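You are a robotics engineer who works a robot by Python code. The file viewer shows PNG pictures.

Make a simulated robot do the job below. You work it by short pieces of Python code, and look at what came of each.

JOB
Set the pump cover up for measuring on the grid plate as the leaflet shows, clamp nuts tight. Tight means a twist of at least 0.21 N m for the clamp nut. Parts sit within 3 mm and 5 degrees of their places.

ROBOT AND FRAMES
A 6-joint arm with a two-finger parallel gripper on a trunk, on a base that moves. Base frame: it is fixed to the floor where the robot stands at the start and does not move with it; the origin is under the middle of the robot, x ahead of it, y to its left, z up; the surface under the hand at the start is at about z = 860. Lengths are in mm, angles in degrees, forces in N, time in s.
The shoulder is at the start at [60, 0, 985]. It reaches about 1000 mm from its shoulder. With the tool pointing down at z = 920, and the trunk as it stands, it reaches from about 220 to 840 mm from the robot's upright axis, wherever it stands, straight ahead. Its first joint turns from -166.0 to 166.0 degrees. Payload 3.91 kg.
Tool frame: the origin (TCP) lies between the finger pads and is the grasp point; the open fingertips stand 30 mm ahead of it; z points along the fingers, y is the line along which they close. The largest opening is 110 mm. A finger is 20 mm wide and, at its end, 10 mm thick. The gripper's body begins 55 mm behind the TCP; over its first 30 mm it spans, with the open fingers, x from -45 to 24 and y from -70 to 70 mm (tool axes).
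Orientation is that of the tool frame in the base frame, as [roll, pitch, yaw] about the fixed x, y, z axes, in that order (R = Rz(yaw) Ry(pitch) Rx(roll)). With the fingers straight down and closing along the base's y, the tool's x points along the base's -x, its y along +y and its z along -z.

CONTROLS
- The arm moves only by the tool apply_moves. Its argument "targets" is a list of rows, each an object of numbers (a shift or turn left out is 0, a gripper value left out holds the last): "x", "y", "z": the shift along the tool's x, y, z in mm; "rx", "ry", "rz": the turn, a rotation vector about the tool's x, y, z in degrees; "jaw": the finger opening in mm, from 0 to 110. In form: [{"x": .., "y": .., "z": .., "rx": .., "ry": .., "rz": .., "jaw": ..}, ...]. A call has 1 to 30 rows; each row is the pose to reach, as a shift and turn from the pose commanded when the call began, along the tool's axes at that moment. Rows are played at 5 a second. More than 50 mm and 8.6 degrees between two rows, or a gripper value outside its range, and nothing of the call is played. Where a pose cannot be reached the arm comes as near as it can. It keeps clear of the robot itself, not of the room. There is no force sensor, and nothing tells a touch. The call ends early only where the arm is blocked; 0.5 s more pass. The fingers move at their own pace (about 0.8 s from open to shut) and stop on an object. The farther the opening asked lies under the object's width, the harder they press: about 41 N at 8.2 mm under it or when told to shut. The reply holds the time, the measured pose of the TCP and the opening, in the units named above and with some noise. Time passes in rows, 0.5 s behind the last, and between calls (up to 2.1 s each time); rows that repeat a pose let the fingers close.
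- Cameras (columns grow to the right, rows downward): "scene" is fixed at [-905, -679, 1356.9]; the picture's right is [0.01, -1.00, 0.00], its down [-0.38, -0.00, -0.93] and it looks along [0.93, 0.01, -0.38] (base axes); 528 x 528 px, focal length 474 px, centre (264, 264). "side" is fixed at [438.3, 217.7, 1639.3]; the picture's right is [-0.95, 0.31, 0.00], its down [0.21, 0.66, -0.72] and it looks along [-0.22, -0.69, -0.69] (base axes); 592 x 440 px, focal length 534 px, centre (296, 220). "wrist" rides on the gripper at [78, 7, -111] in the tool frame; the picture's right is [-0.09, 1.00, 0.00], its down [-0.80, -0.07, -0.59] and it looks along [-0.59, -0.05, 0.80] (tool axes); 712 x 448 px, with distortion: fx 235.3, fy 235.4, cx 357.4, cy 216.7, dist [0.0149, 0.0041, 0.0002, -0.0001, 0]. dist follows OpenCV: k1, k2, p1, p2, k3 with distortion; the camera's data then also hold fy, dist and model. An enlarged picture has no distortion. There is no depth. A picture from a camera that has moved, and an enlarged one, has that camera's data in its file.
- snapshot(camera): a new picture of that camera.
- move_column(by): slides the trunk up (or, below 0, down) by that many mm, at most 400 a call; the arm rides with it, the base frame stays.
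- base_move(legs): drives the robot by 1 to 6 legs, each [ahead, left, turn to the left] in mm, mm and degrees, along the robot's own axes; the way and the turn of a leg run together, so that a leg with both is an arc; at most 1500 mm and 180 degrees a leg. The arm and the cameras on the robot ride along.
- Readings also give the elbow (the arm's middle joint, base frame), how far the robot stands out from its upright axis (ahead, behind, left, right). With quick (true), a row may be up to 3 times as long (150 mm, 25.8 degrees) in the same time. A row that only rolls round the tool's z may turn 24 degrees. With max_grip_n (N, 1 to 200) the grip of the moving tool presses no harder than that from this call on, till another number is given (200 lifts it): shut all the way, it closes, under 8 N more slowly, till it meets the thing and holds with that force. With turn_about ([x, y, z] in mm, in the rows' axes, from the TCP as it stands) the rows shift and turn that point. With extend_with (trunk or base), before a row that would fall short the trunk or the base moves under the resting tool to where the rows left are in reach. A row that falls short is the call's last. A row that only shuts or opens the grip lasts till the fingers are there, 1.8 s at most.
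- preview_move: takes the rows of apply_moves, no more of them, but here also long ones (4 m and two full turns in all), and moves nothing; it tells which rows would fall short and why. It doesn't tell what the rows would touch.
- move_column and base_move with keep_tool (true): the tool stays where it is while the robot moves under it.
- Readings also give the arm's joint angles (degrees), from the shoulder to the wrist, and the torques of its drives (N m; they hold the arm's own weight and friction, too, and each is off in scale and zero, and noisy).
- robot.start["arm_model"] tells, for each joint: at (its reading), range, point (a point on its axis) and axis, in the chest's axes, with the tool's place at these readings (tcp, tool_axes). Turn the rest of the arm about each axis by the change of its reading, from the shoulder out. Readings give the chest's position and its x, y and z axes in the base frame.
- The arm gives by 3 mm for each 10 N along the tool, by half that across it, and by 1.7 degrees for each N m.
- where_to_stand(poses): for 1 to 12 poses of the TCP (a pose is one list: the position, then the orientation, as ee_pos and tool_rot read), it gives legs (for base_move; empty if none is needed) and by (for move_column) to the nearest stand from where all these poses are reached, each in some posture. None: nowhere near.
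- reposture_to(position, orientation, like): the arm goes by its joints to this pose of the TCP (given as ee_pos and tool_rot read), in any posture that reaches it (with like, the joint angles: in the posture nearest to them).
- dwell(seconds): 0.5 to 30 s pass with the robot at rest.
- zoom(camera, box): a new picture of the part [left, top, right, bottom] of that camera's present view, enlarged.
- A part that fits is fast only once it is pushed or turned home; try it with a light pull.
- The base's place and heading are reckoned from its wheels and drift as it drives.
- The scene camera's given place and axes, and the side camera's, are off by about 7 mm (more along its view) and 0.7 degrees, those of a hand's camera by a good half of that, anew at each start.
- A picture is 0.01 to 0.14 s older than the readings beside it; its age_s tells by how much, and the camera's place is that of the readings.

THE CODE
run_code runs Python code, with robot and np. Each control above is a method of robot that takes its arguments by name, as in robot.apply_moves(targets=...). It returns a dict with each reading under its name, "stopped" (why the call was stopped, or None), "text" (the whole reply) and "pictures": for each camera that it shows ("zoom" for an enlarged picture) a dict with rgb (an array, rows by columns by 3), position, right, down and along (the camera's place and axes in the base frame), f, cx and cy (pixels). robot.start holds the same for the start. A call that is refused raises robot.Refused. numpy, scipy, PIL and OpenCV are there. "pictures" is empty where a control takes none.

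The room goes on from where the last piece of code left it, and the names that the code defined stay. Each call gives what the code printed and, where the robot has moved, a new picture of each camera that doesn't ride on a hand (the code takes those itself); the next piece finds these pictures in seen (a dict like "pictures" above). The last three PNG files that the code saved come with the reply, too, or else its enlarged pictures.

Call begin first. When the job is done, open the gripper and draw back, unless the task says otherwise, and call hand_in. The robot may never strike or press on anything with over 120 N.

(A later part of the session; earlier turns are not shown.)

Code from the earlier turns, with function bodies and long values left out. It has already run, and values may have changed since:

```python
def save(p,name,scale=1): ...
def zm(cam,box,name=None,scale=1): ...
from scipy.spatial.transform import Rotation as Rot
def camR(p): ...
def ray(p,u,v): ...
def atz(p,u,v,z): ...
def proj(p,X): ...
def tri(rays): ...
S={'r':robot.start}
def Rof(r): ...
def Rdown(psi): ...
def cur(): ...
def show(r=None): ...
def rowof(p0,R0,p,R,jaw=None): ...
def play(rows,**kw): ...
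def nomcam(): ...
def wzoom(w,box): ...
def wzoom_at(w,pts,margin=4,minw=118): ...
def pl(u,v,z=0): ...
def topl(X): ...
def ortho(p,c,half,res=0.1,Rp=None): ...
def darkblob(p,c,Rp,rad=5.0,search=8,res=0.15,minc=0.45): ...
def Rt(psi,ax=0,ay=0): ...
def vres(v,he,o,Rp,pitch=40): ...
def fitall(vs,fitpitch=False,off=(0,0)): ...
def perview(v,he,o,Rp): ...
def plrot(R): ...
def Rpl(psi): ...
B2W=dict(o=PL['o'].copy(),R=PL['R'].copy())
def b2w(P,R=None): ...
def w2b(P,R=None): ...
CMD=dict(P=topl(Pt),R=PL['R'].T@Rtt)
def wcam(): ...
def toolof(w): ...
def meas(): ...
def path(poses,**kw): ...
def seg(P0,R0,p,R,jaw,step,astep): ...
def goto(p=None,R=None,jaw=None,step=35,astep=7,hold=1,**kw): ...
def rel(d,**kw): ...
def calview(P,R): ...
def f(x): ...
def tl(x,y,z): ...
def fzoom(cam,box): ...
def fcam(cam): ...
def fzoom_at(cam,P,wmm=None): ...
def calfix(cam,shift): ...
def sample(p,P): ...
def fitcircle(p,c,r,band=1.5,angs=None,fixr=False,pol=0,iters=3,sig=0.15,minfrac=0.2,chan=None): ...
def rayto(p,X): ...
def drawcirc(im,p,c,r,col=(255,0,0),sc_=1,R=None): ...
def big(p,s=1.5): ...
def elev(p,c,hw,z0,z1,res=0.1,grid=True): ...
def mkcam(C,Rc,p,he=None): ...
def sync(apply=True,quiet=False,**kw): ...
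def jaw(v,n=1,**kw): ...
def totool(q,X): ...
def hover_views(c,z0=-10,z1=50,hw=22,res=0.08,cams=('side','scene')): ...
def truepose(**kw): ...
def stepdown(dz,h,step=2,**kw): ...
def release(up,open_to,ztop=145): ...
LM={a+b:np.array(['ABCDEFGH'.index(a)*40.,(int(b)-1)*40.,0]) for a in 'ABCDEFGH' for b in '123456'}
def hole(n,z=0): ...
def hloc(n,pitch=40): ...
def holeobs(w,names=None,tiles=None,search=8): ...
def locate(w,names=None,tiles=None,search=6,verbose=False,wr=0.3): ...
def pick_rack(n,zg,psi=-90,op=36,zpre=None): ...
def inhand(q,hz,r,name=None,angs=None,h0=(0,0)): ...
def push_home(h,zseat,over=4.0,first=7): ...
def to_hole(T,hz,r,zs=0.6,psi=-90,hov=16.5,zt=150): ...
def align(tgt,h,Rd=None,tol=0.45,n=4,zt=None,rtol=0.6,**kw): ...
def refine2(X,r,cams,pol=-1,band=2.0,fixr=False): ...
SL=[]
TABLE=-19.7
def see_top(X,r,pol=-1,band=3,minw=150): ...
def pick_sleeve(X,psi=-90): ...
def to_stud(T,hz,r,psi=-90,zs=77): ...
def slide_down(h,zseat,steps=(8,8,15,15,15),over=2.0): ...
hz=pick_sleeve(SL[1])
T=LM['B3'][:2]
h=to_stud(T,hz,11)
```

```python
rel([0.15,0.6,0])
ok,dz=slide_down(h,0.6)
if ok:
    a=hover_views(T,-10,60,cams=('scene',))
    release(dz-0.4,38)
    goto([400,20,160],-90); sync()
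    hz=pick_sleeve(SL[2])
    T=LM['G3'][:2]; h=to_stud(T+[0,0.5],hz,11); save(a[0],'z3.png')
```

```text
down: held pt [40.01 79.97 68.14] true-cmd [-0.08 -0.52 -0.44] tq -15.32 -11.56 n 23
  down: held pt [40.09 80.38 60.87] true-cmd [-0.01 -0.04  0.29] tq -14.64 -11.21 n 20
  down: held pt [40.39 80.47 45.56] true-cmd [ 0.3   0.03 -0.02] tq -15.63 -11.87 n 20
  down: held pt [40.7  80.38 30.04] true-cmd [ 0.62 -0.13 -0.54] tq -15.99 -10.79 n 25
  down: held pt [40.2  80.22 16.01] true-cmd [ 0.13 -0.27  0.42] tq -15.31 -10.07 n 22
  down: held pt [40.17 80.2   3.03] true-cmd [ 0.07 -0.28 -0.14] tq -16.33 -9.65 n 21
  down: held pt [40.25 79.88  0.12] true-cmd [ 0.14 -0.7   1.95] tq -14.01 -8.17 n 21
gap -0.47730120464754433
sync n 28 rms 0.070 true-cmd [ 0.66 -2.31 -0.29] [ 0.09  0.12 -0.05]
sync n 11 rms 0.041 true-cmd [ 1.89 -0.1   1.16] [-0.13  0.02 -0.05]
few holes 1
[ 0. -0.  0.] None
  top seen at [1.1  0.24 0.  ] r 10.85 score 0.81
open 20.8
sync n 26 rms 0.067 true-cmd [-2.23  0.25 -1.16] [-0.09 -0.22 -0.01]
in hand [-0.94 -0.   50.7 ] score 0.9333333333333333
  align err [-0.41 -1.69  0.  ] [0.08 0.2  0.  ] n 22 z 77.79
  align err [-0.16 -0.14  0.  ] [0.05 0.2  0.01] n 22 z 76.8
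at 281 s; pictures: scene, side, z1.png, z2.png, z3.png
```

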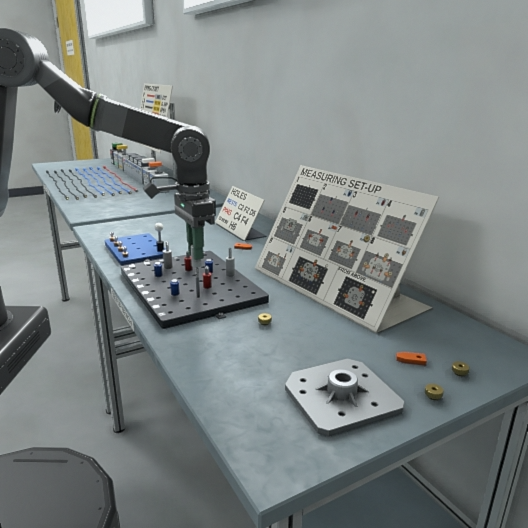

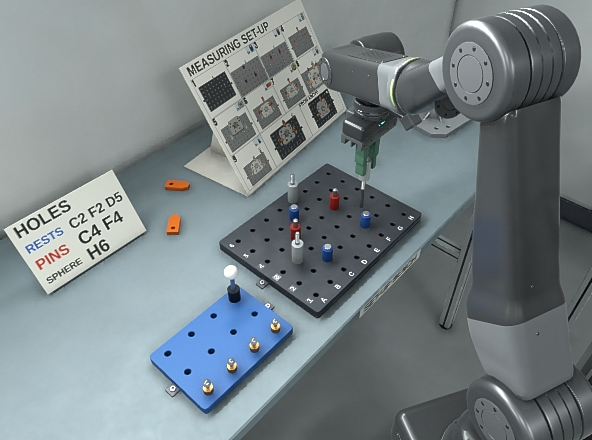

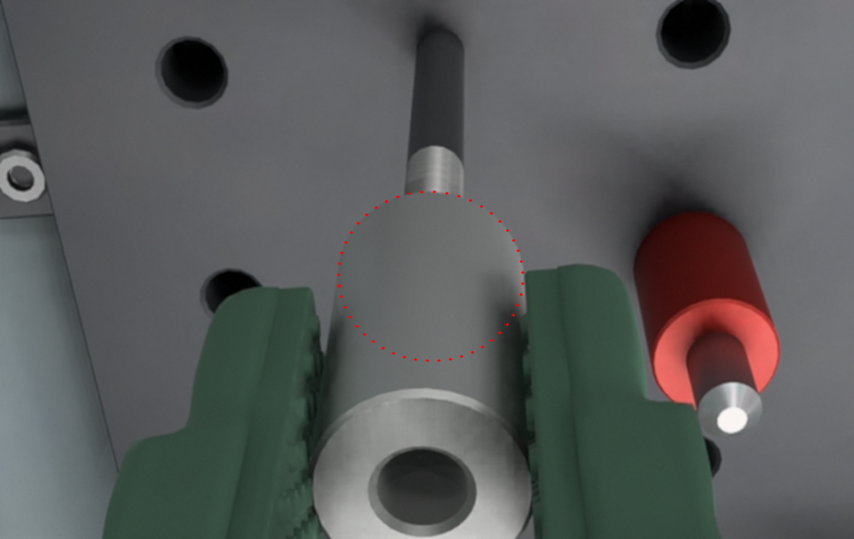

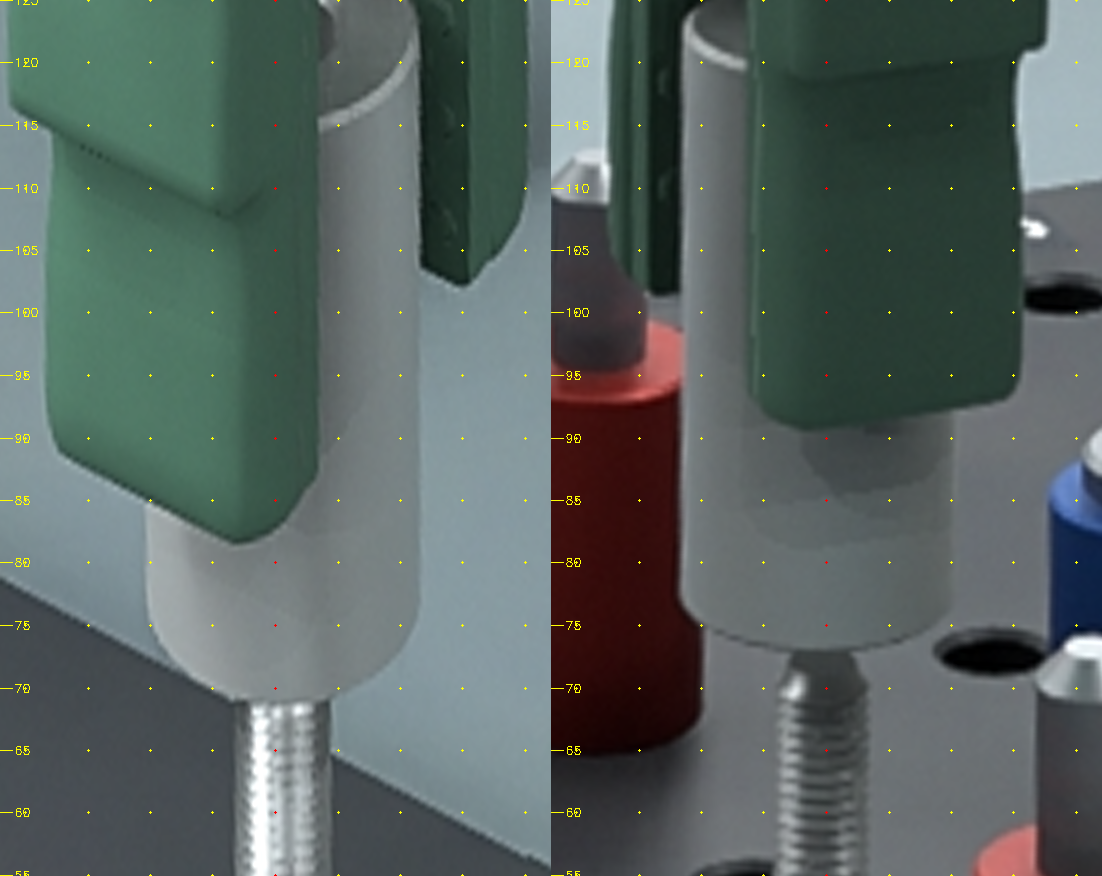

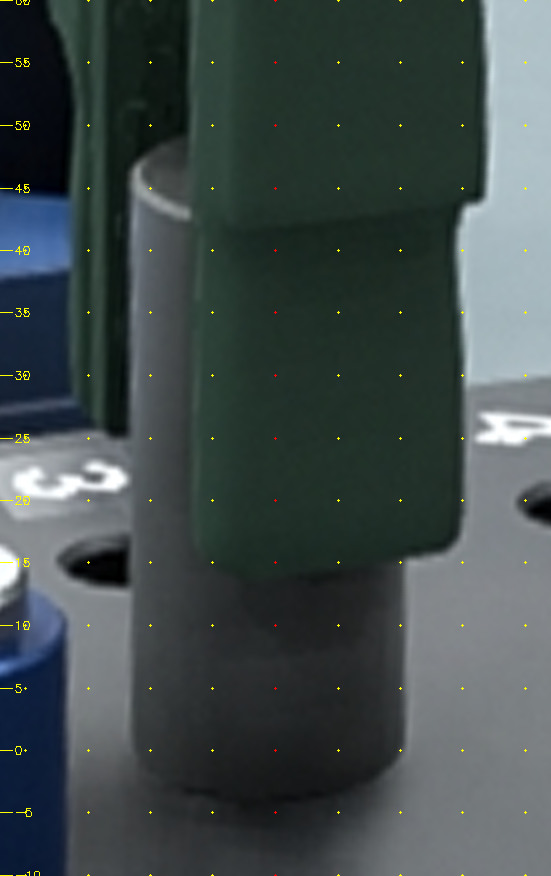

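```python
ok,dz=slide_down(h,0.6)
if ok:
    release(dz-0.4,38)
    goto([400,40,200],-90); sync()
    goto([560,60,210],-90,jaw=110); q=sync(); qc=q
    save(q,'w.png',1.5); show()
    zc=wzoom(q,[150,120,390,271]); save(zc,'z1.png',1.5)
print('robot origin in plate frame',b2w([0,0,0]),'x axis',B2W['R'][0])
```

```text
down: held pt [240.34  80.06  69.91] true-cmd [ 0.25 -0.53  0.62] tq -17.93 -12.66 n 22
  down: held pt [240.88  80.68  61.35] true-cmd [0.84 0.08 0.06] tq -18.13 -12.64 n 21
  down: held pt [240.85  80.53  46.41] true-cmd [ 0.8  -0.01  0.12] tq -18.18 -11.75 n 18
  down: held pt [240.81  80.18  30.95] true-cmd [ 0.74 -0.28 -0.34] tq -18.77 -11.1 n 18
  down: held pt [240.57  80.58  15.48] true-cmd [ 0.53  0.07 -0.82] tq -18.29 -10.26 n 21
  down: held pt [239.93  80.46   4.51] true-cmd [-0.09  0.02  0.1 ] tq -19.01 -10.84 n 19
  down: held pt [240.5   80.08  -0.06] true-cmd [ 0.48 -0.4   0.53] tq -17.0 -10.58 n 18
gap -0.655379664913147
sync n 19 rms 0.050 true-cmd [ 1.6  -1.97 -0.95] [ 0.16  0.18 -0.04]
sync n 19 rms 0.064 true-cmd [-0.46 -0.14 -0.29] [0.03 0.11 0.  ]
t 295.1 pos [-220.3, -671.3, 1090.9] rot [179.9, 0.0, 120.4] open 109.8 q [107.5, 64.5, 0.0, 4.6, 0.0, 110.9, -47.9] tq [-0.4, -28.02, 0.05, -12.67, -1.06, -0.1, 0.07] stop None
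robot origin in plate frame [  27.72 -407.95 -879.04] x axis [-0.86  0.51  0.  ]
at 295 s; pictures: scene, side, w.png, z1.png
```

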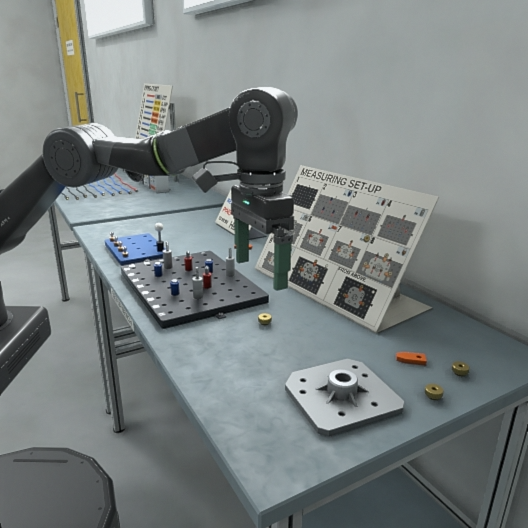

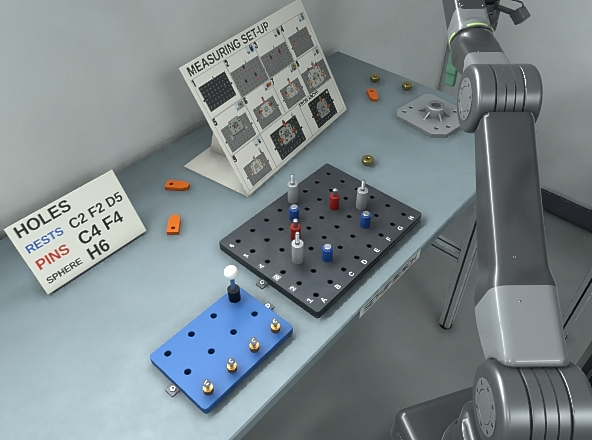

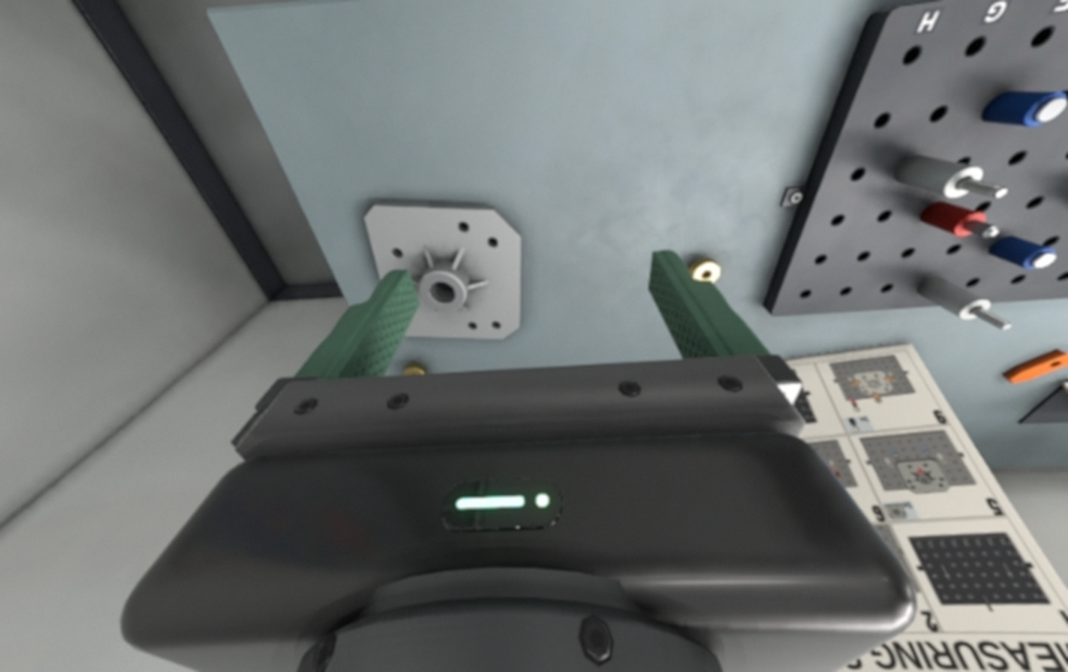

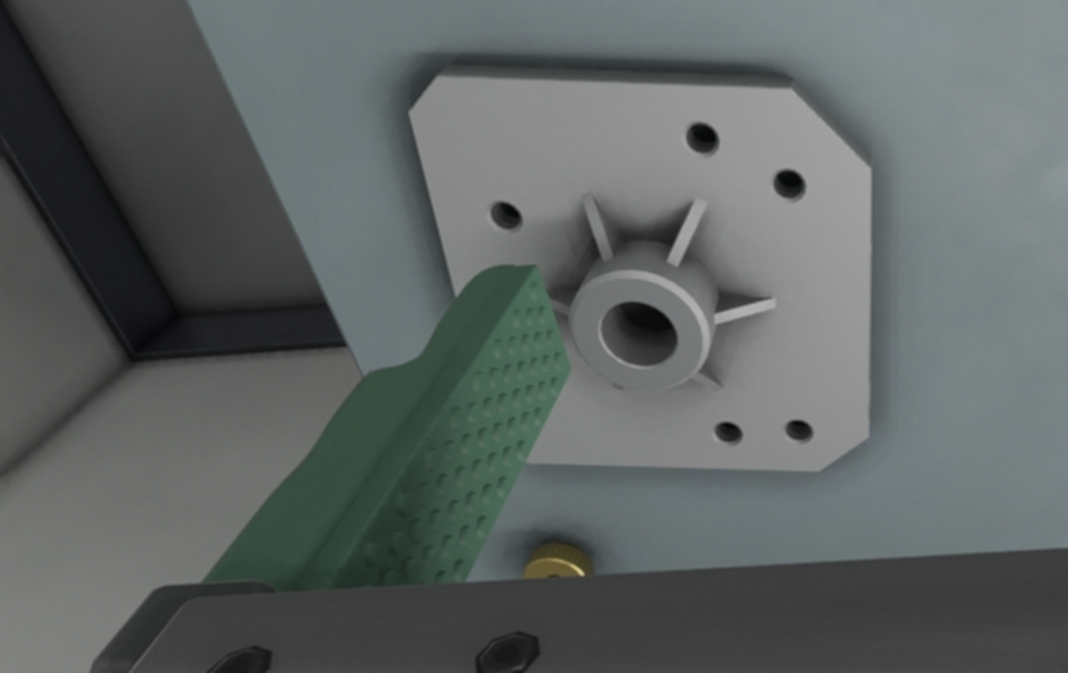

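```python
goto([250,0,230],-90,jaw=60); sync()
zsn=fzoom('scene',[275,335,475,445])
ms={}
for n,a,b in [('pinA',(147,538),(702,138)),('bA',(148,476),(789,184)),('pinB',(475,451),(728,433)),('bB',(421,406),(798,431)),('bC',(352,653),(506,215)),('boss',(359,461),(638,333))]:
    X,e=tri([ray(zsn,a[0]/2,a[1]/2),ray(zc,b[0]/1.5,b[1]/1.5)]); ms[n]=X; print(n,X,np.round(e,2))
print('bD',atz(zsn,526/2,602/2,ms['bC'][2]))
scc=fcam('scene'); sdc=fcam('side')
for n,a,b in [('nutA',(434,389),(407,84)),('nutB',(460,366),(375,76)),('clamp3',(419,356),(371,90))]:
    print(n,tri([ray(scc,*a),ray(sdc,*b)]))
for n,uv in dict(c1=(172,184),c2=(173,227)).items(): print(n,atz(sdc,*uv,-10))
print('edge',[atz(scc,*uv,TABLE) for uv in[(259,514),(200,420),(140,325),(72,227),(527,388)]],[atz(sdc,*uv,TABLE) for uv in[(225,440),(470,198),(536,130)]])
print('leaflet',[atz(sdc,*uv,TABLE) for uv in[(246,196),(347,110),(184,166)]],tri([ray(scc,301,166),ray(sdc,179,68)]),tri([ray(scc,437,194),ray(sdc,301,0)]))
print('card',[atz(sdc,*uv,TABLE) for uv in[(48,293),(146,231)]],tri([ray(scc,264,198),ray(sdc,111,170)]))
im,X,Y=ortho(zc,[658,160,ms['bC'][2]],100,0.25); im2,X,Y=ortho(fzoom_at('side',[658,160,-8],260),[658,160,ms['bC'][2]],100,0.25); save(np.hstack([im,im2]),'o.png')
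save(np.hstack([elev(fzoom_at(cam,ms['boss'],130),ms['boss'],60,-40,40,0.17) for cam in('side','scene')]),'z1.png')
```

```text
sync n 33 rms 0.051 true-cmd [-0.16  1.34 -0.77] [-0.03 -0.28 -0.11]
pinA [632.07 100.08  -8.79] [0.39 0.39]
bA [605.9  118.27  -8.72] [0.37 0.37]
pinB [646.23 219.81  -8.95] [0.17 0.17]
bB [618.21 220.65  -8.49] [0.09 0.09]
bC [705.26 121.7   -8.76] [0.56 0.56]
boss [661.41 156.79  18.03] [0.63 0.63]
bD [712.38 182.2   -8.76]
nutA (array([734.55, 289.9 ,  -3.92]), [0.598358768076096, 0.5983587680761216])
nutB (array([710.97, 382.01,  -3.32]), [0.8862633139897074, 0.8862633139896146])
clamp3 (array([647.59, 349.15,  -8.02]), [1.1979629276422434, 1.197962927642382])
c1 [ 30.93 446.72 -10.  ]
c2 [-54.28 337.04 -10.  ]
edge [array([789.79, -70.01, -19.7 ]), array([600.48, -67.27, -19.7 ]), array([267.1 , -63.13, -19.7 ]), array([-508.55,  -71.75,  -19.7 ]), array([796.43, 449.08, -19.7 ])] [array([-281.23,  -63.76,  -19.7 ]), array([438.74, -69.55, -19.7 ]), array([782.31, -66.97, -19.7 ])]
leaflet [array([119.21, 302.24, -19.7 ]), array([540.37, 349.05, -19.7 ]), array([ 97.41, 487.84, -19.7 ])] (array([ 99.84, 443.58, 244.51]), [0.9037771098725828, 0.9037771098725738]) (array([513.82, 490.44, 247.34]), [4.133184524001856, 4.133184524001838])
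card [array([-311.83,  381.95,  -19.7 ]), array([-93.42, 378.44, -19.7 ])] (array([-97.66, 442.72, 111.1 ]), [2.0051814127103067, 2.005181412710317])
at 298 s; pictures: scene, side, o.png, z1.png
```

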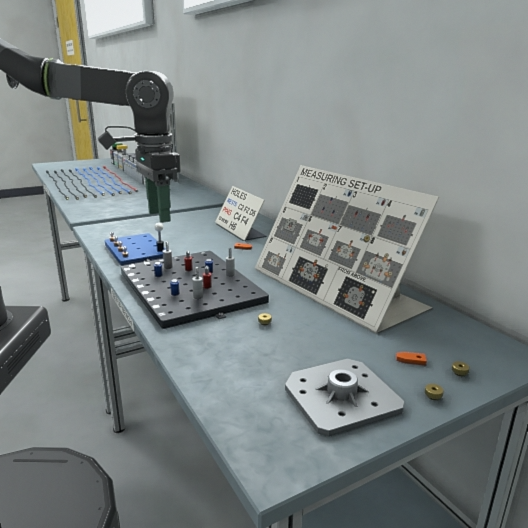

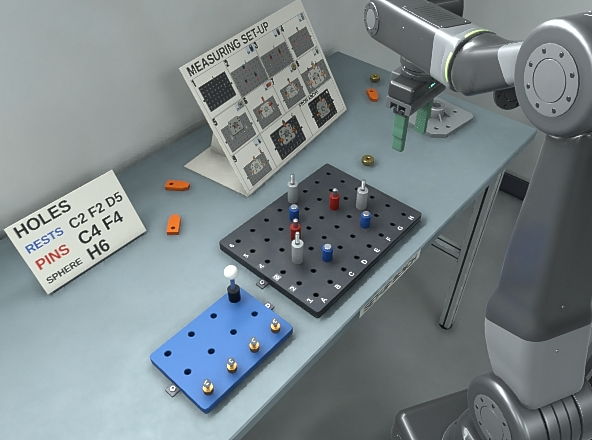

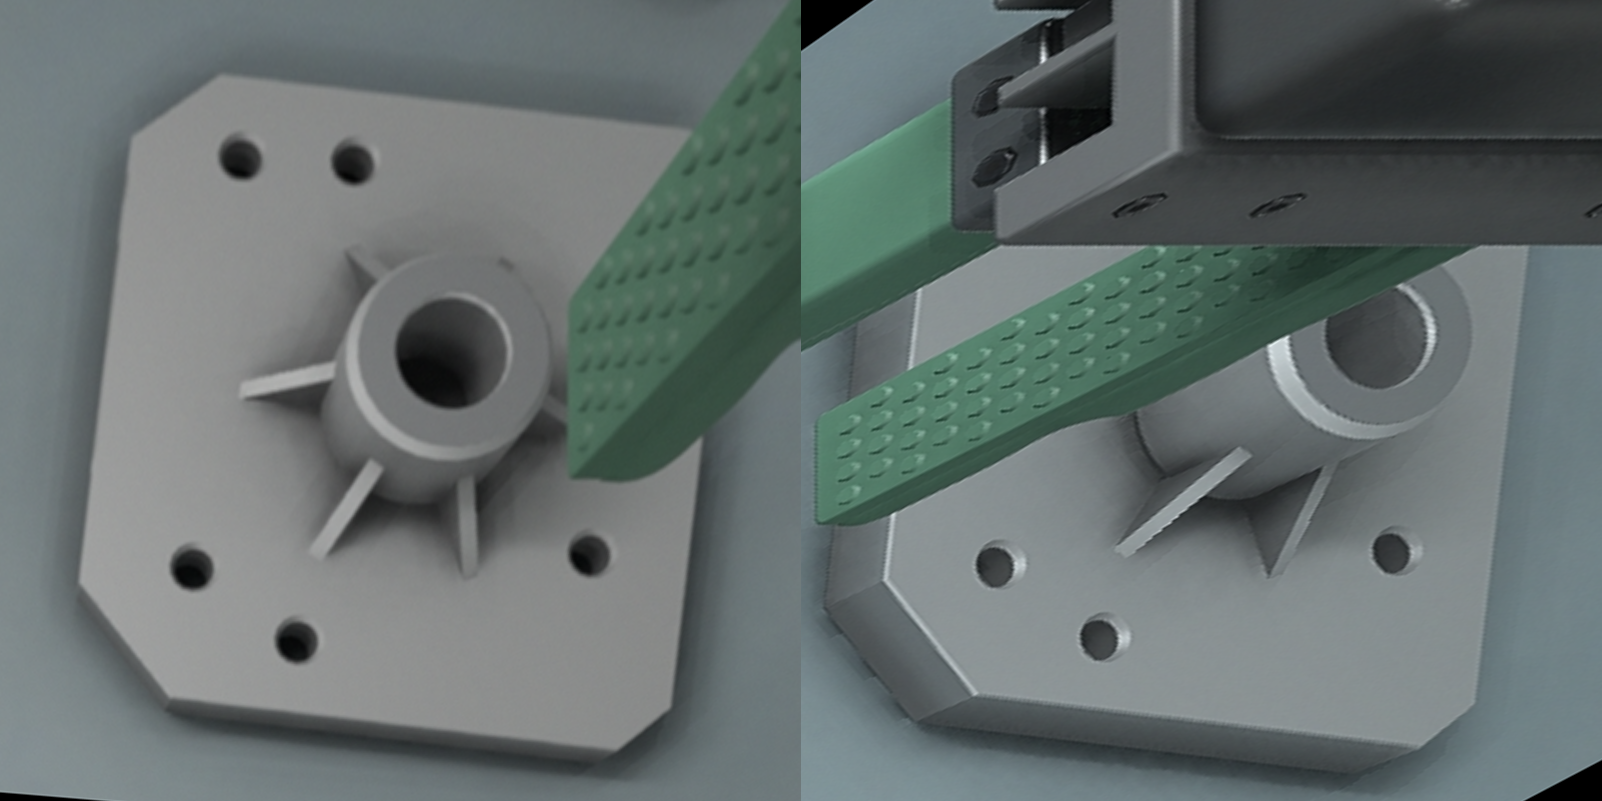

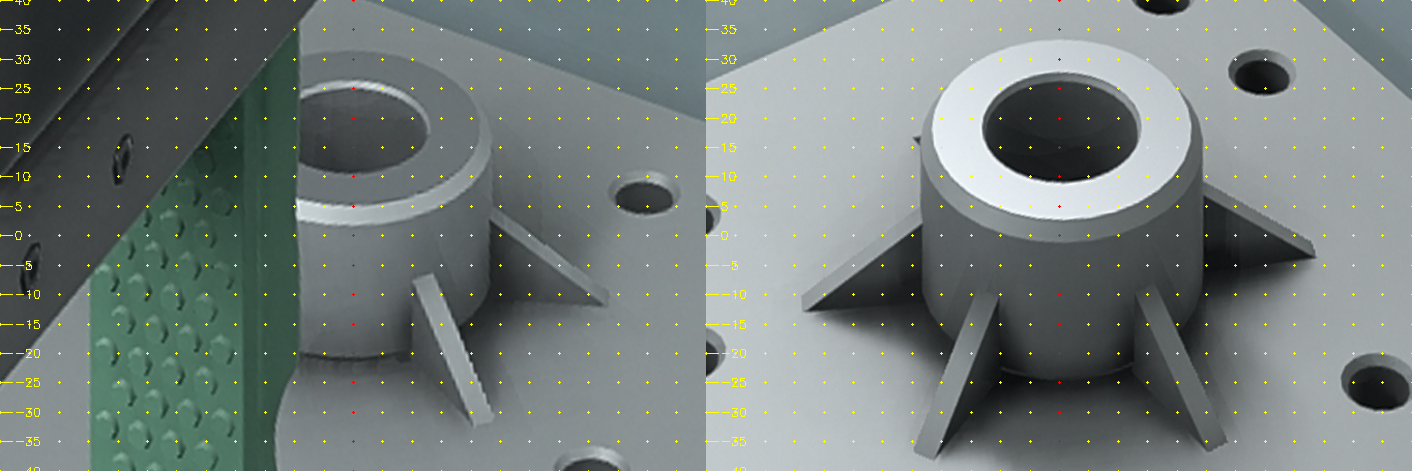

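```python
goto([260,-60,260],-60); 
goto([300,-130,260],Rt(60,0,0)); show()
w=wcam(); save(w,'w.png',1.5)
zm('scene',[0,280,248,528],'z1.png',1.5)
zm('side',[340,180,592,440],'z2.png',1.5)
```

```text
reading off by [-6.3   8.75  2.46]
t 303.2 pos [-82.4, -382.3, 1141.5] rot [-179.9, 0.4, -108.5] open 59.7 q [101.1, 12.6, 0.0, 80.3, 0.1, 87.3, -172.6] tq [0.42, -11.42, -0.16, -14.2, -1.11, -0.06, 0.07] stop None
at 303 s; pictures: scene, side, w.png, z1.png, z2.png
```

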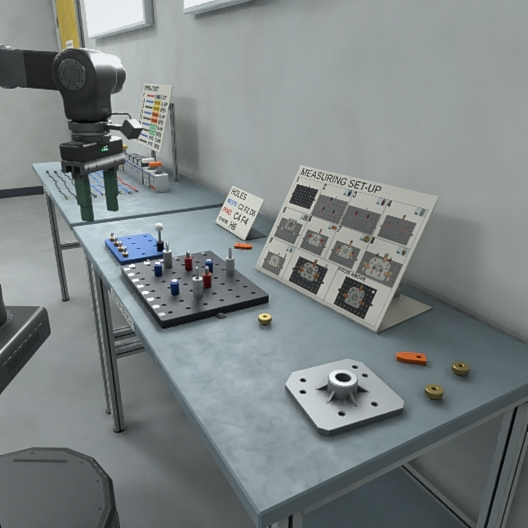

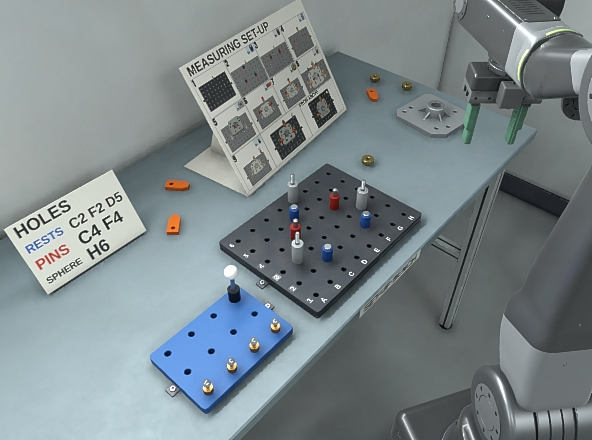

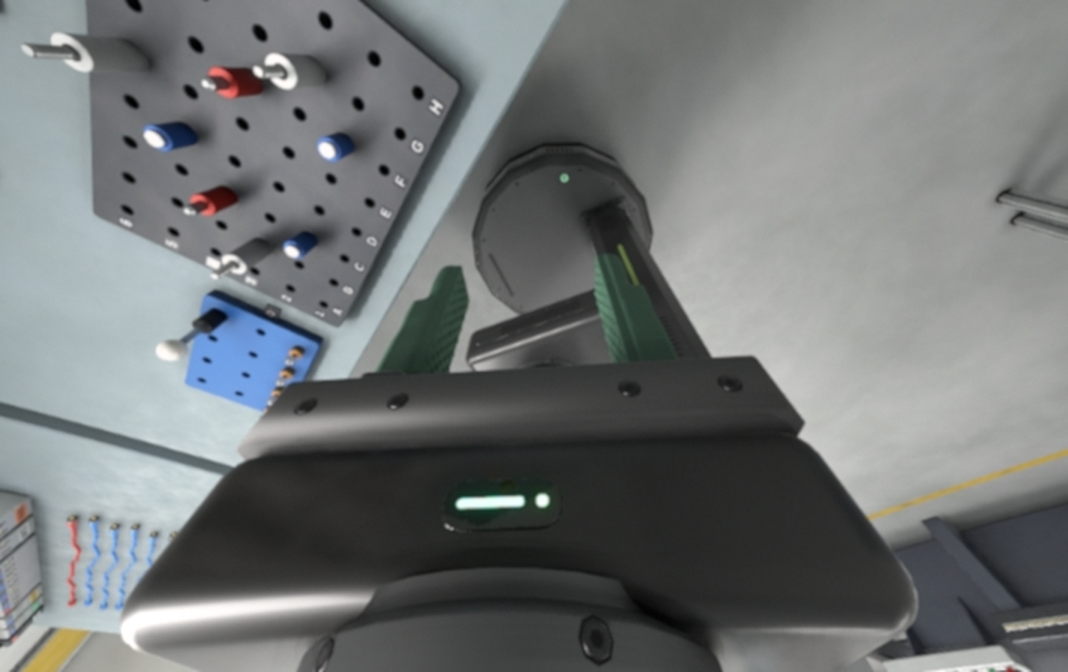

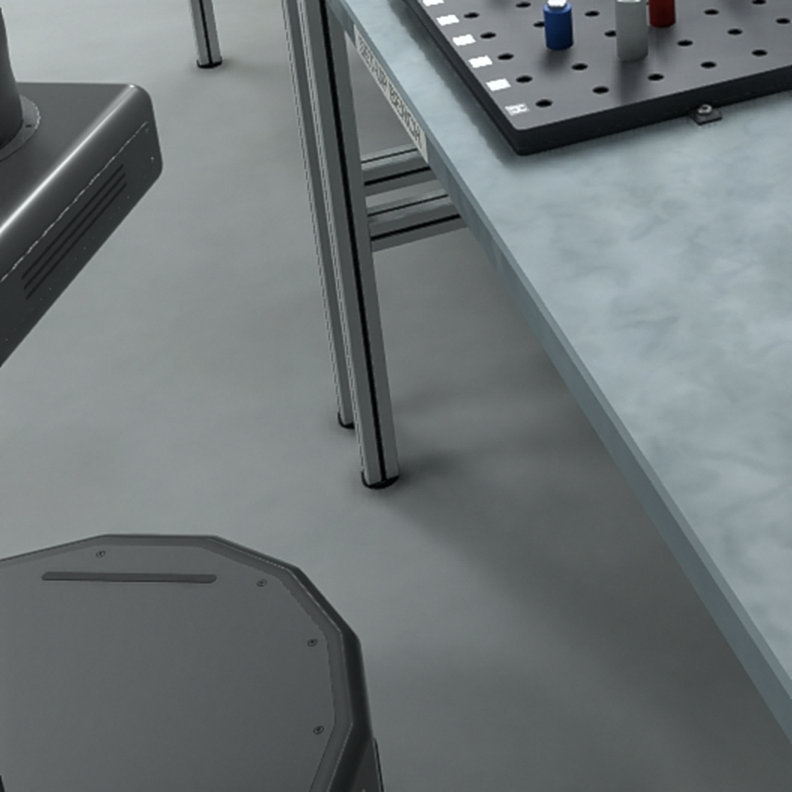

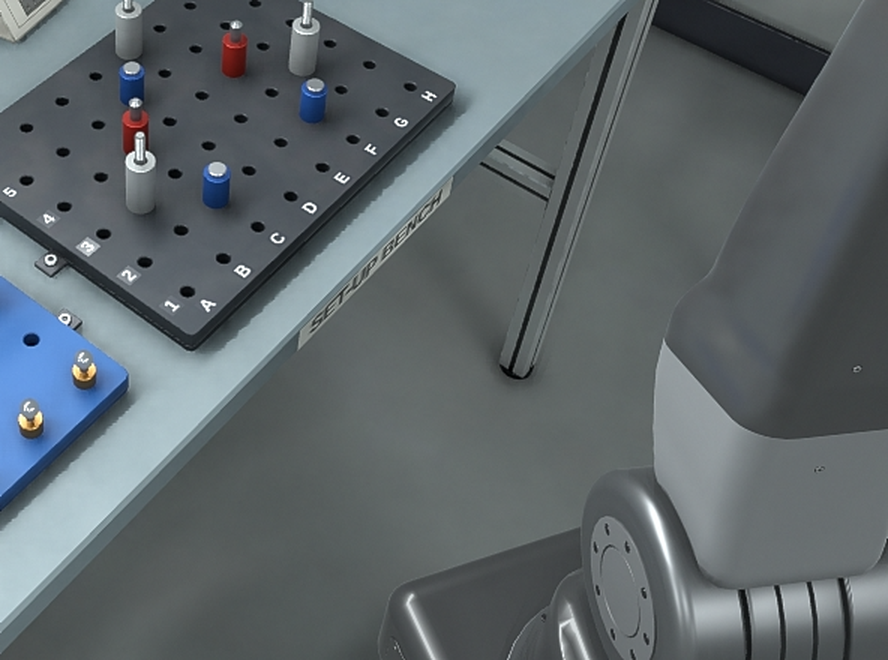

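```python
print(S['r']['text']); 
print('carriage corners',w2b(atz(fcam('scene'),46,308,-74)),w2b(atz(fcam('side'),398,414,-74)))
CMD['P'],CMD['R']=meas(); print(CMD['P'],plrot(CMD['R']))
goto([200,20,230],-60); show(); print(meas()[0],plrot(meas()[1]))
```

```text
clock: 303.2
ee_pos: [-82.4, -382.3, 1141.5]
tool_rot: [-179.9, 0.4, -108.5]
opening: 59.7
joint angles: [101.1, 12.6, 0.0, 80.3, 0.1, 87.3, -172.6]
joint torques: [0.42, -11.42, -0.16, -14.2, -1.11, -0.06, 0.07]
elbow: [52.4, -42.9, 1416.4]
out of reach, approached as far as the arm can: row 16 (row 16: joint 6 at its end (1 is at the shoulder); short by 5.0 mm and 6.0 degrees)
joints allow a turn about the tool's z of: [340.0, 0.0]
trunk travel left (down, up): [-400.0, 140.0]
robot x, y, heading: [-2.2, 1.2, 0.0]
stands out: [280.0, 280.0, 280.0, 481.0]
chest position: [0.8, -0.8, 985.3]
chest axes: [[1.0, 0.0, 0.0008], [0.0, 1.0, 0.001], [-0.0008, -0.001, 1.0]]
carriage corners [ 143.14 -135.03  805.04] [ 164.05 -120.03  805.04]
[ 293.7  -121.25  262.46] [40.81 -0.37 -0.19]
t 306.9 pos [71.7, -455.9, 1108.1] rot [-179.7, -0.1, 150.8] open 59.7 q [80.1, 19.7, 0.0, 77.3, -0.3, 82.8, -50.9] tq [1.14, -12.93, -0.75, -13.59, -1.06, 0.14, -0.06] stop None
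[198.75  20.7  229.06] [-59.89   0.31   0.06]
at 307 s; pictures: scene, side
```

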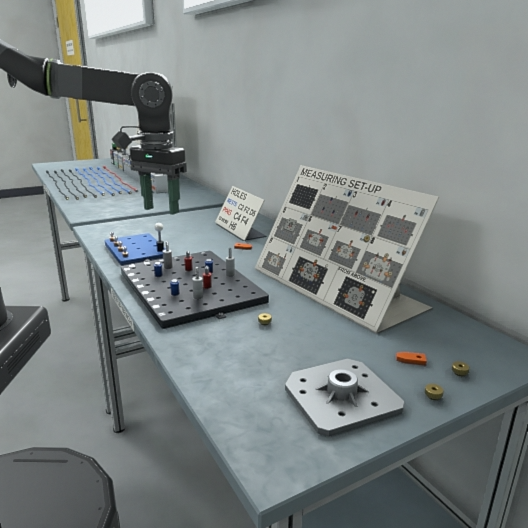

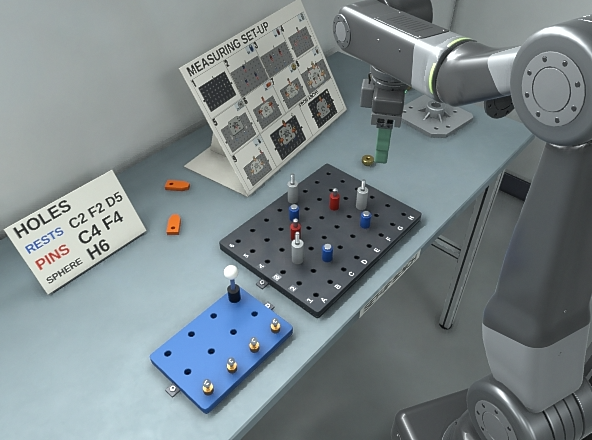

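```python
def path(poses,**kw):
    P0,R0=CMD['P'],CMD['R']
    rows=[rowof(P0,R0,np.array(p,float),R,j) for p,R,j in poses]
    r=play(rows,**kw)
    if r['stopped'] or 'out of reach' in r['text']:
        CMD['P'],CMD['R']=meas(); raise RuntimeError('stopped/short: '+r['text'])
    CMD['P'],CMD['R']=np.array(poses[-1][0],float),poses[-1][1]
    Pm,Rm=meas()
    if np.linalg.norm(Pm-CMD['P'])>8: print('  reading off by',Pm-CMD['P'])
    return r
def robotpose():
    x,y,hd=S['r']['robot x, y, heading']; P=b2w([x,y,0]); return P[:2],hd+np.degrees(np.arctan2(B2W['R'][0,1],B2W['R'][0,0]))
def drive(legs,keep=True):
    r=robot.base_move(legs=[[float(a) for a in l] for l in legs],keep_tool=keep); S['r']=r; print(r['text'])
    CMD['P'],CMD['R']=meas(); print('robot',robotpose(),'tool',CMD['P'],plrot(CMD['R']))
def reanchor():
    """after driving: find the plate again, and move the base->plate link with it"""
    Pm,Rm=meas(); CMD['P'],CMD['R']=Pm,Rm
    q=sync(search=16); q=sync()
    dpsi=plrot(CMD['R'])[0]-plrot(Rm)[0]; Rz=Rot.from_euler('z',dpsi,degrees=True).as_matrix()
    Pb=cur()[0]; B2W['R']=B2W['R']@Rz.T; B2W['o']=Pb-B2W['R']@CMD['P']
    print('drift',CMD['P']-Pm,dpsi,'robot',robotpose()); return q
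sync(); print(robotpose())
drive([[0,0,90-robotpose()[1]]])
q=reanchor()
```

```text
sync n 32 rms 0.066 true-cmd [-0.83  2.57 -3.05] [ 0.04 -0.32  0.39]
(array([  29. , -410.1]), np.float64(149.31000000000003))
clock: 315.7
ee_pos: [68.6, -456.1, 1107.6]
tool_rot: [-179.7, 0.1, 150.3]
opening: 59.7
joint angles: [15.6, 13.3, 0.0, 85.0, -0.3, 81.5, -45.5]
joint torques: [0.32, -10.81, 0.29, -13.58, -0.94, 0.07, -0.05]
elbow: [46.4, -98.0, 1416.3]
trunk travel left (down, up): [-400.0, 140.0]
robot x, y, heading: [1.9, 2.4, -59.6]
stands out: [487.0, 280.0, 280.0, 280.0]
chest position: [0.2, -1.0, 984.4]
chest axes: [[0.5054, -0.8629, -0.0004], [0.8629, 0.5054, 0.0004], [-0.0001, -0.0006, 1.0]]
robot (array([  24.86, -409.04]), np.float64(89.71000000000004)) tool [201.52  19.29 228.56] [-60.39   0.21   0.24]
sync n 33 rms 0.065 true-cmd [-3.51  3.5  -1.14] [-0.11 -0.03  0.83]
sync n 33 rms 0.068 true-cmd [-0.01  0.03  0.02] [-0.01 -0.    0.  ]
drift [-3.51  3.53 -1.12] 0.8271769827421451 robot (array([  27.55, -408.02]), np.float64(90.53717698274218))
at 316 s; pictures: scene, side, 967_zoom.png, 970_zoom.png, 972_zoom.png
```

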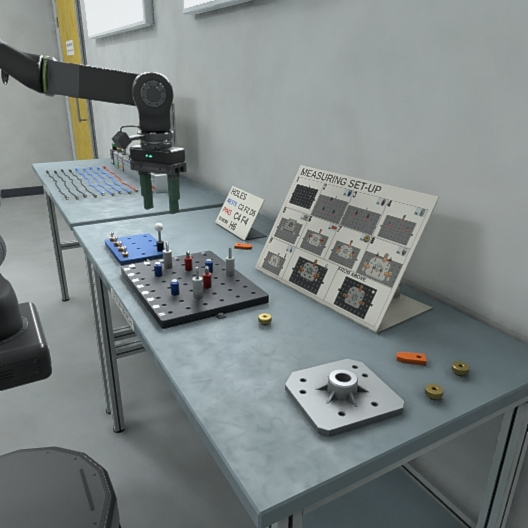

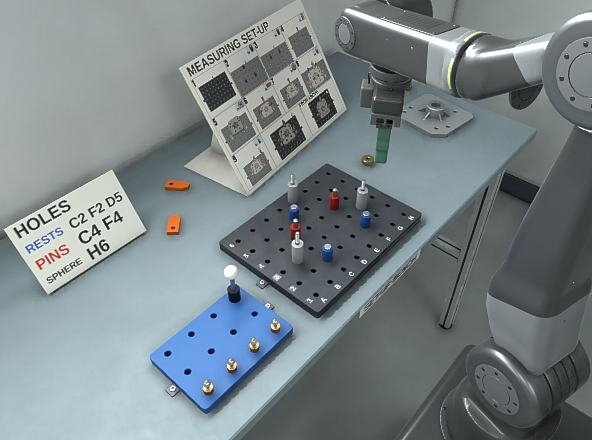

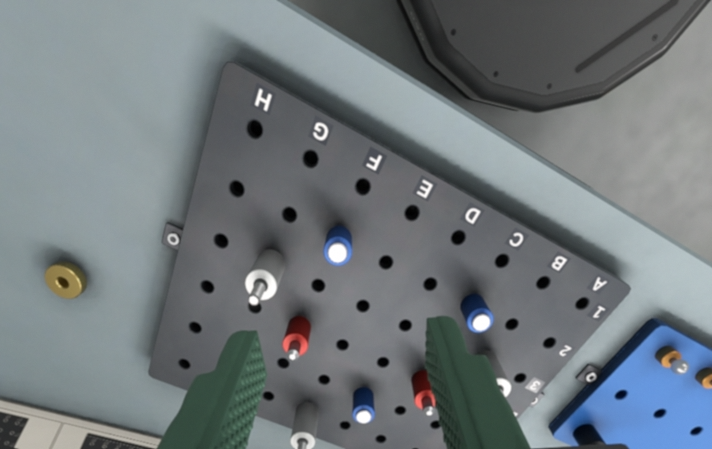

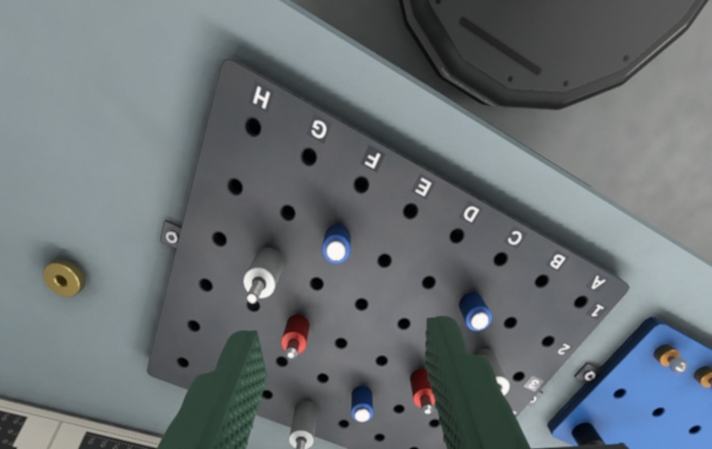

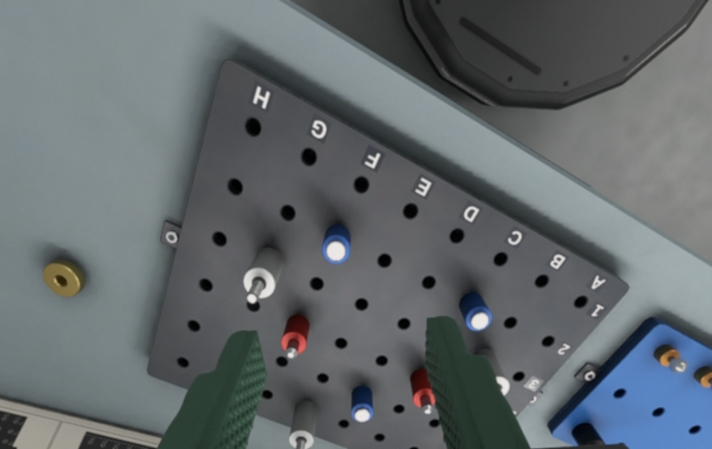

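```python
goto([280,80,230],-90)
drive([[40,-400,0]])
q=reanchor()
goto([480,130,190],-45,jaw=100); sync()
goto([661,157,150],-6.7); q=sync(); qc=q
save(q,'w.png',1.5); show()
```

```text
clock: 326.5
ee_pos: [28.6, -543.2, 1112.1]
tool_rot: [180.0, 0.0, 120.0]
opening: 59.7
joint angles: [-30.0, 13.9, 0.0, 83.6, 0.1, 82.4, 30.3]
joint torques: [0.61, -11.72, -0.53, -12.7, -1.1, -0.08, -0.07]
elbow: [-242.8, -314.4, 1413.9]
trunk travel left (down, up): [-400.0, 140.0]
robot x, y, heading: [-321.4, -235.7, -59.8]
stands out: [493.0, 280.0, 280.0, 280.0]
chest position: [-320.5, -233.2, 985.4]
chest axes: [[0.5046, -0.8633, -0.0003], [0.8633, 0.5046, -0.0002], [0.0003, -0.0001, 1.0]]
robot (array([ 426.48, -362.51]), np.float64(90.33717698274218)) tool [276.06  78.43 231.93] [-89.86  -0.    -0.  ]
sync n 33 rms 0.053 true-cmd [ 5.39  0.48 -0.62] [ 0.    0.04 -0.11]
sync n 32 rms 0.055 true-cmd [-0.    0.02  0.01] [-0.01 -0.    0.  ]
drift [ 5.38  0.5  -0.6 ] -0.10706961930581826 robot (array([ 431.04, -362.29]), np.float64(90.23010736343635))
sync n 10 rms 0.027 true-cmd [0.68 0.19 0.36] [-0.01 -0.12  0.01]
few holes 0
t 331.4 pos [-261.1, -799.7, 1029.5] rot [-179.8, 0.3, -156.7] open 99.7 q [19.8, 30.8, 0.0, 74.8, 0.3, 74.3, -102.9] tq [1.61, -17.73, 0.01, -12.61, -1.11, -0.25, 0.07] stop None
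at 331 s; pictures: scene, side, w.png
```

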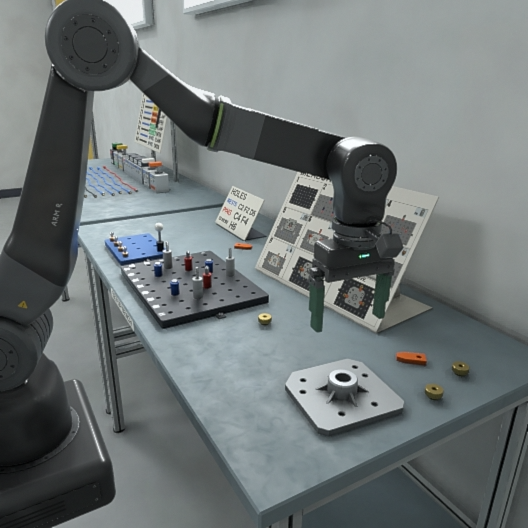

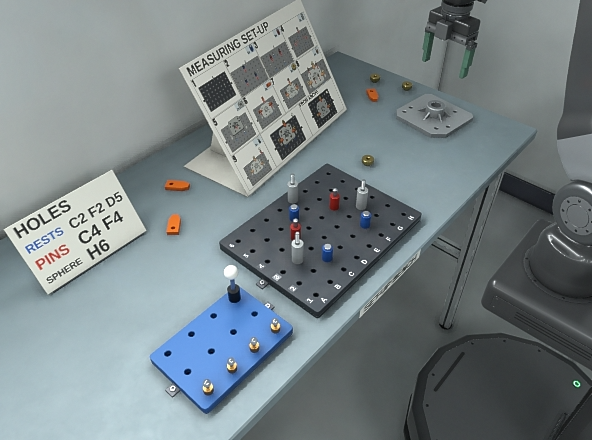

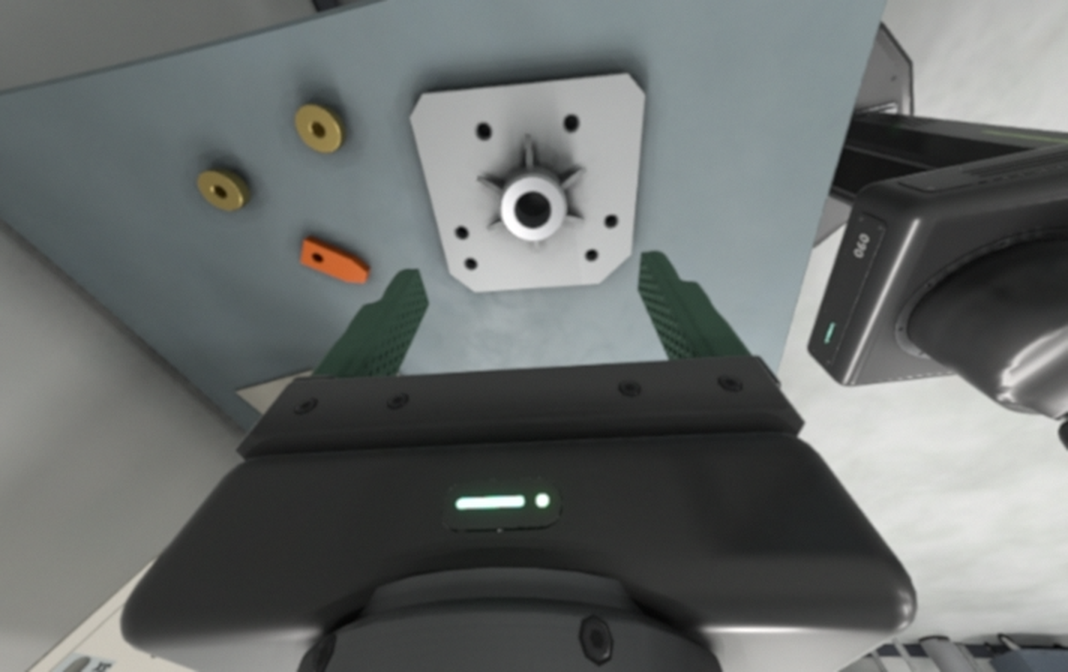

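```python
goto([625,161,130],-6.7,jaw=110); w=wcam()
ms['bD']=np.array([712.4,182.2,-8.7]); ZC=-7.9
CH={}
ims=[]
for n in['pinA','pinB','bA','bB','bC','bD']:
    X=np.r_[ms[n][:2],ZC]; z=wzoom_at(w,[X]); b=darkblob(z,X,np.eye(3),rad=4.7,minc=0.7)
    X=b[0] if b else X
    c=fitcircle(z,X,6.0,band=0.7,pol=0); c2=fitcircle(z,X-[0,0,1],5.0,band=0.6,pol=1)
    print(n,b,c,c2); CH[n]=c[0]
    im,_,_=ortho(z,X,10,0.07); ims.append(im)
save(np.vstack([np.hstack(ims[:3]),np.hstack(ims[3:])]),'z1.png')
print(np.linalg.norm(CH['pinA']-CH['pinB']))
z=wzoom_at(w,[np.r_[ms['boss'][:2],18]],minw=140); print(fitcircle(z,ms['boss'],22,band=2),fitcircle(z,ms['boss'],13.3,band=2))
z=wzoom_at(w,[[658+a,158+b,-8] for a in(-85,85) for b in(-85,85)]); im,_,_=ortho(z,[658,158,ZC],100,0.22); save(im,'o.png')
```

```text
pinA (array([632.29,  99.81,  -7.9 ]), np.float64(5.161640967132767), np.float64(0.07930515464500754)) (array([631.61,  99.55,  -7.9 ]), 5.8251799591493105, 0.5666666666666667) (array([632.2 ,  99.58,  -8.9 ]), 5.0609294200927595, 1.0)
pinB (array([646.22, 219.37,  -7.9 ]), np.float64(5.345677696246736), np.float64(0.18222490579668948)) (array([645.86, 219.87,  -7.9 ]), 5.8074676044638185, 0.5777777777777777) (array([646.46, 219.85,  -8.9 ]), 5.055730074184659, 1.0)
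bA (array([606.07, 118.15,  -7.9 ]), np.float64(5.223021445549149), np.float64(0.14472519532224246)) (array([605.39, 117.98,  -7.9 ]), 5.8690331309645165, 0.6333333333333333) (array([605.95, 118.01,  -8.9 ]), 5.044293033424833, 1.0)
bB (array([618.04, 220.65,  -7.9 ]), np.float64(5.379733322995268), np.float64(0.20829449641040607)) (array([617.65, 221.17,  -7.9 ]), 5.869565141991448, 0.6) (array([618.19, 221.15,  -8.9 ]), 5.053266805411955, 1.0)
bC (array([705.68, 121.52,  -7.9 ]), np.float64(5.1030316272482485), np.float64(0.06496927956604415)) (array([705.19, 121.12,  -7.9 ]), 5.674501949758563, 0.6111111111111112) (array([705.89, 121.36,  -8.9 ]), 5.077265362497065, 1.0)
bD (array([712.77, 181.28,  -7.9 ]), np.float64(5.143571345880774), np.float64(0.07340280969211735)) (array([712.29, 181.44,  -7.9 ]), 5.648182213922734, 0.6) (array([713.04, 181.58,  -8.9 ]), 5.091854293291125, 1.0)
121.16088148724748
(array([661.06, 157.22,  18.03]), 22.220172121067378, 0.8111111111111111) (array([660.75, 157.24,  18.03]), 13.446500806162936, 0.7666666666666667)
at 332 s; pictures: scene, side, z1.png, o.png
```

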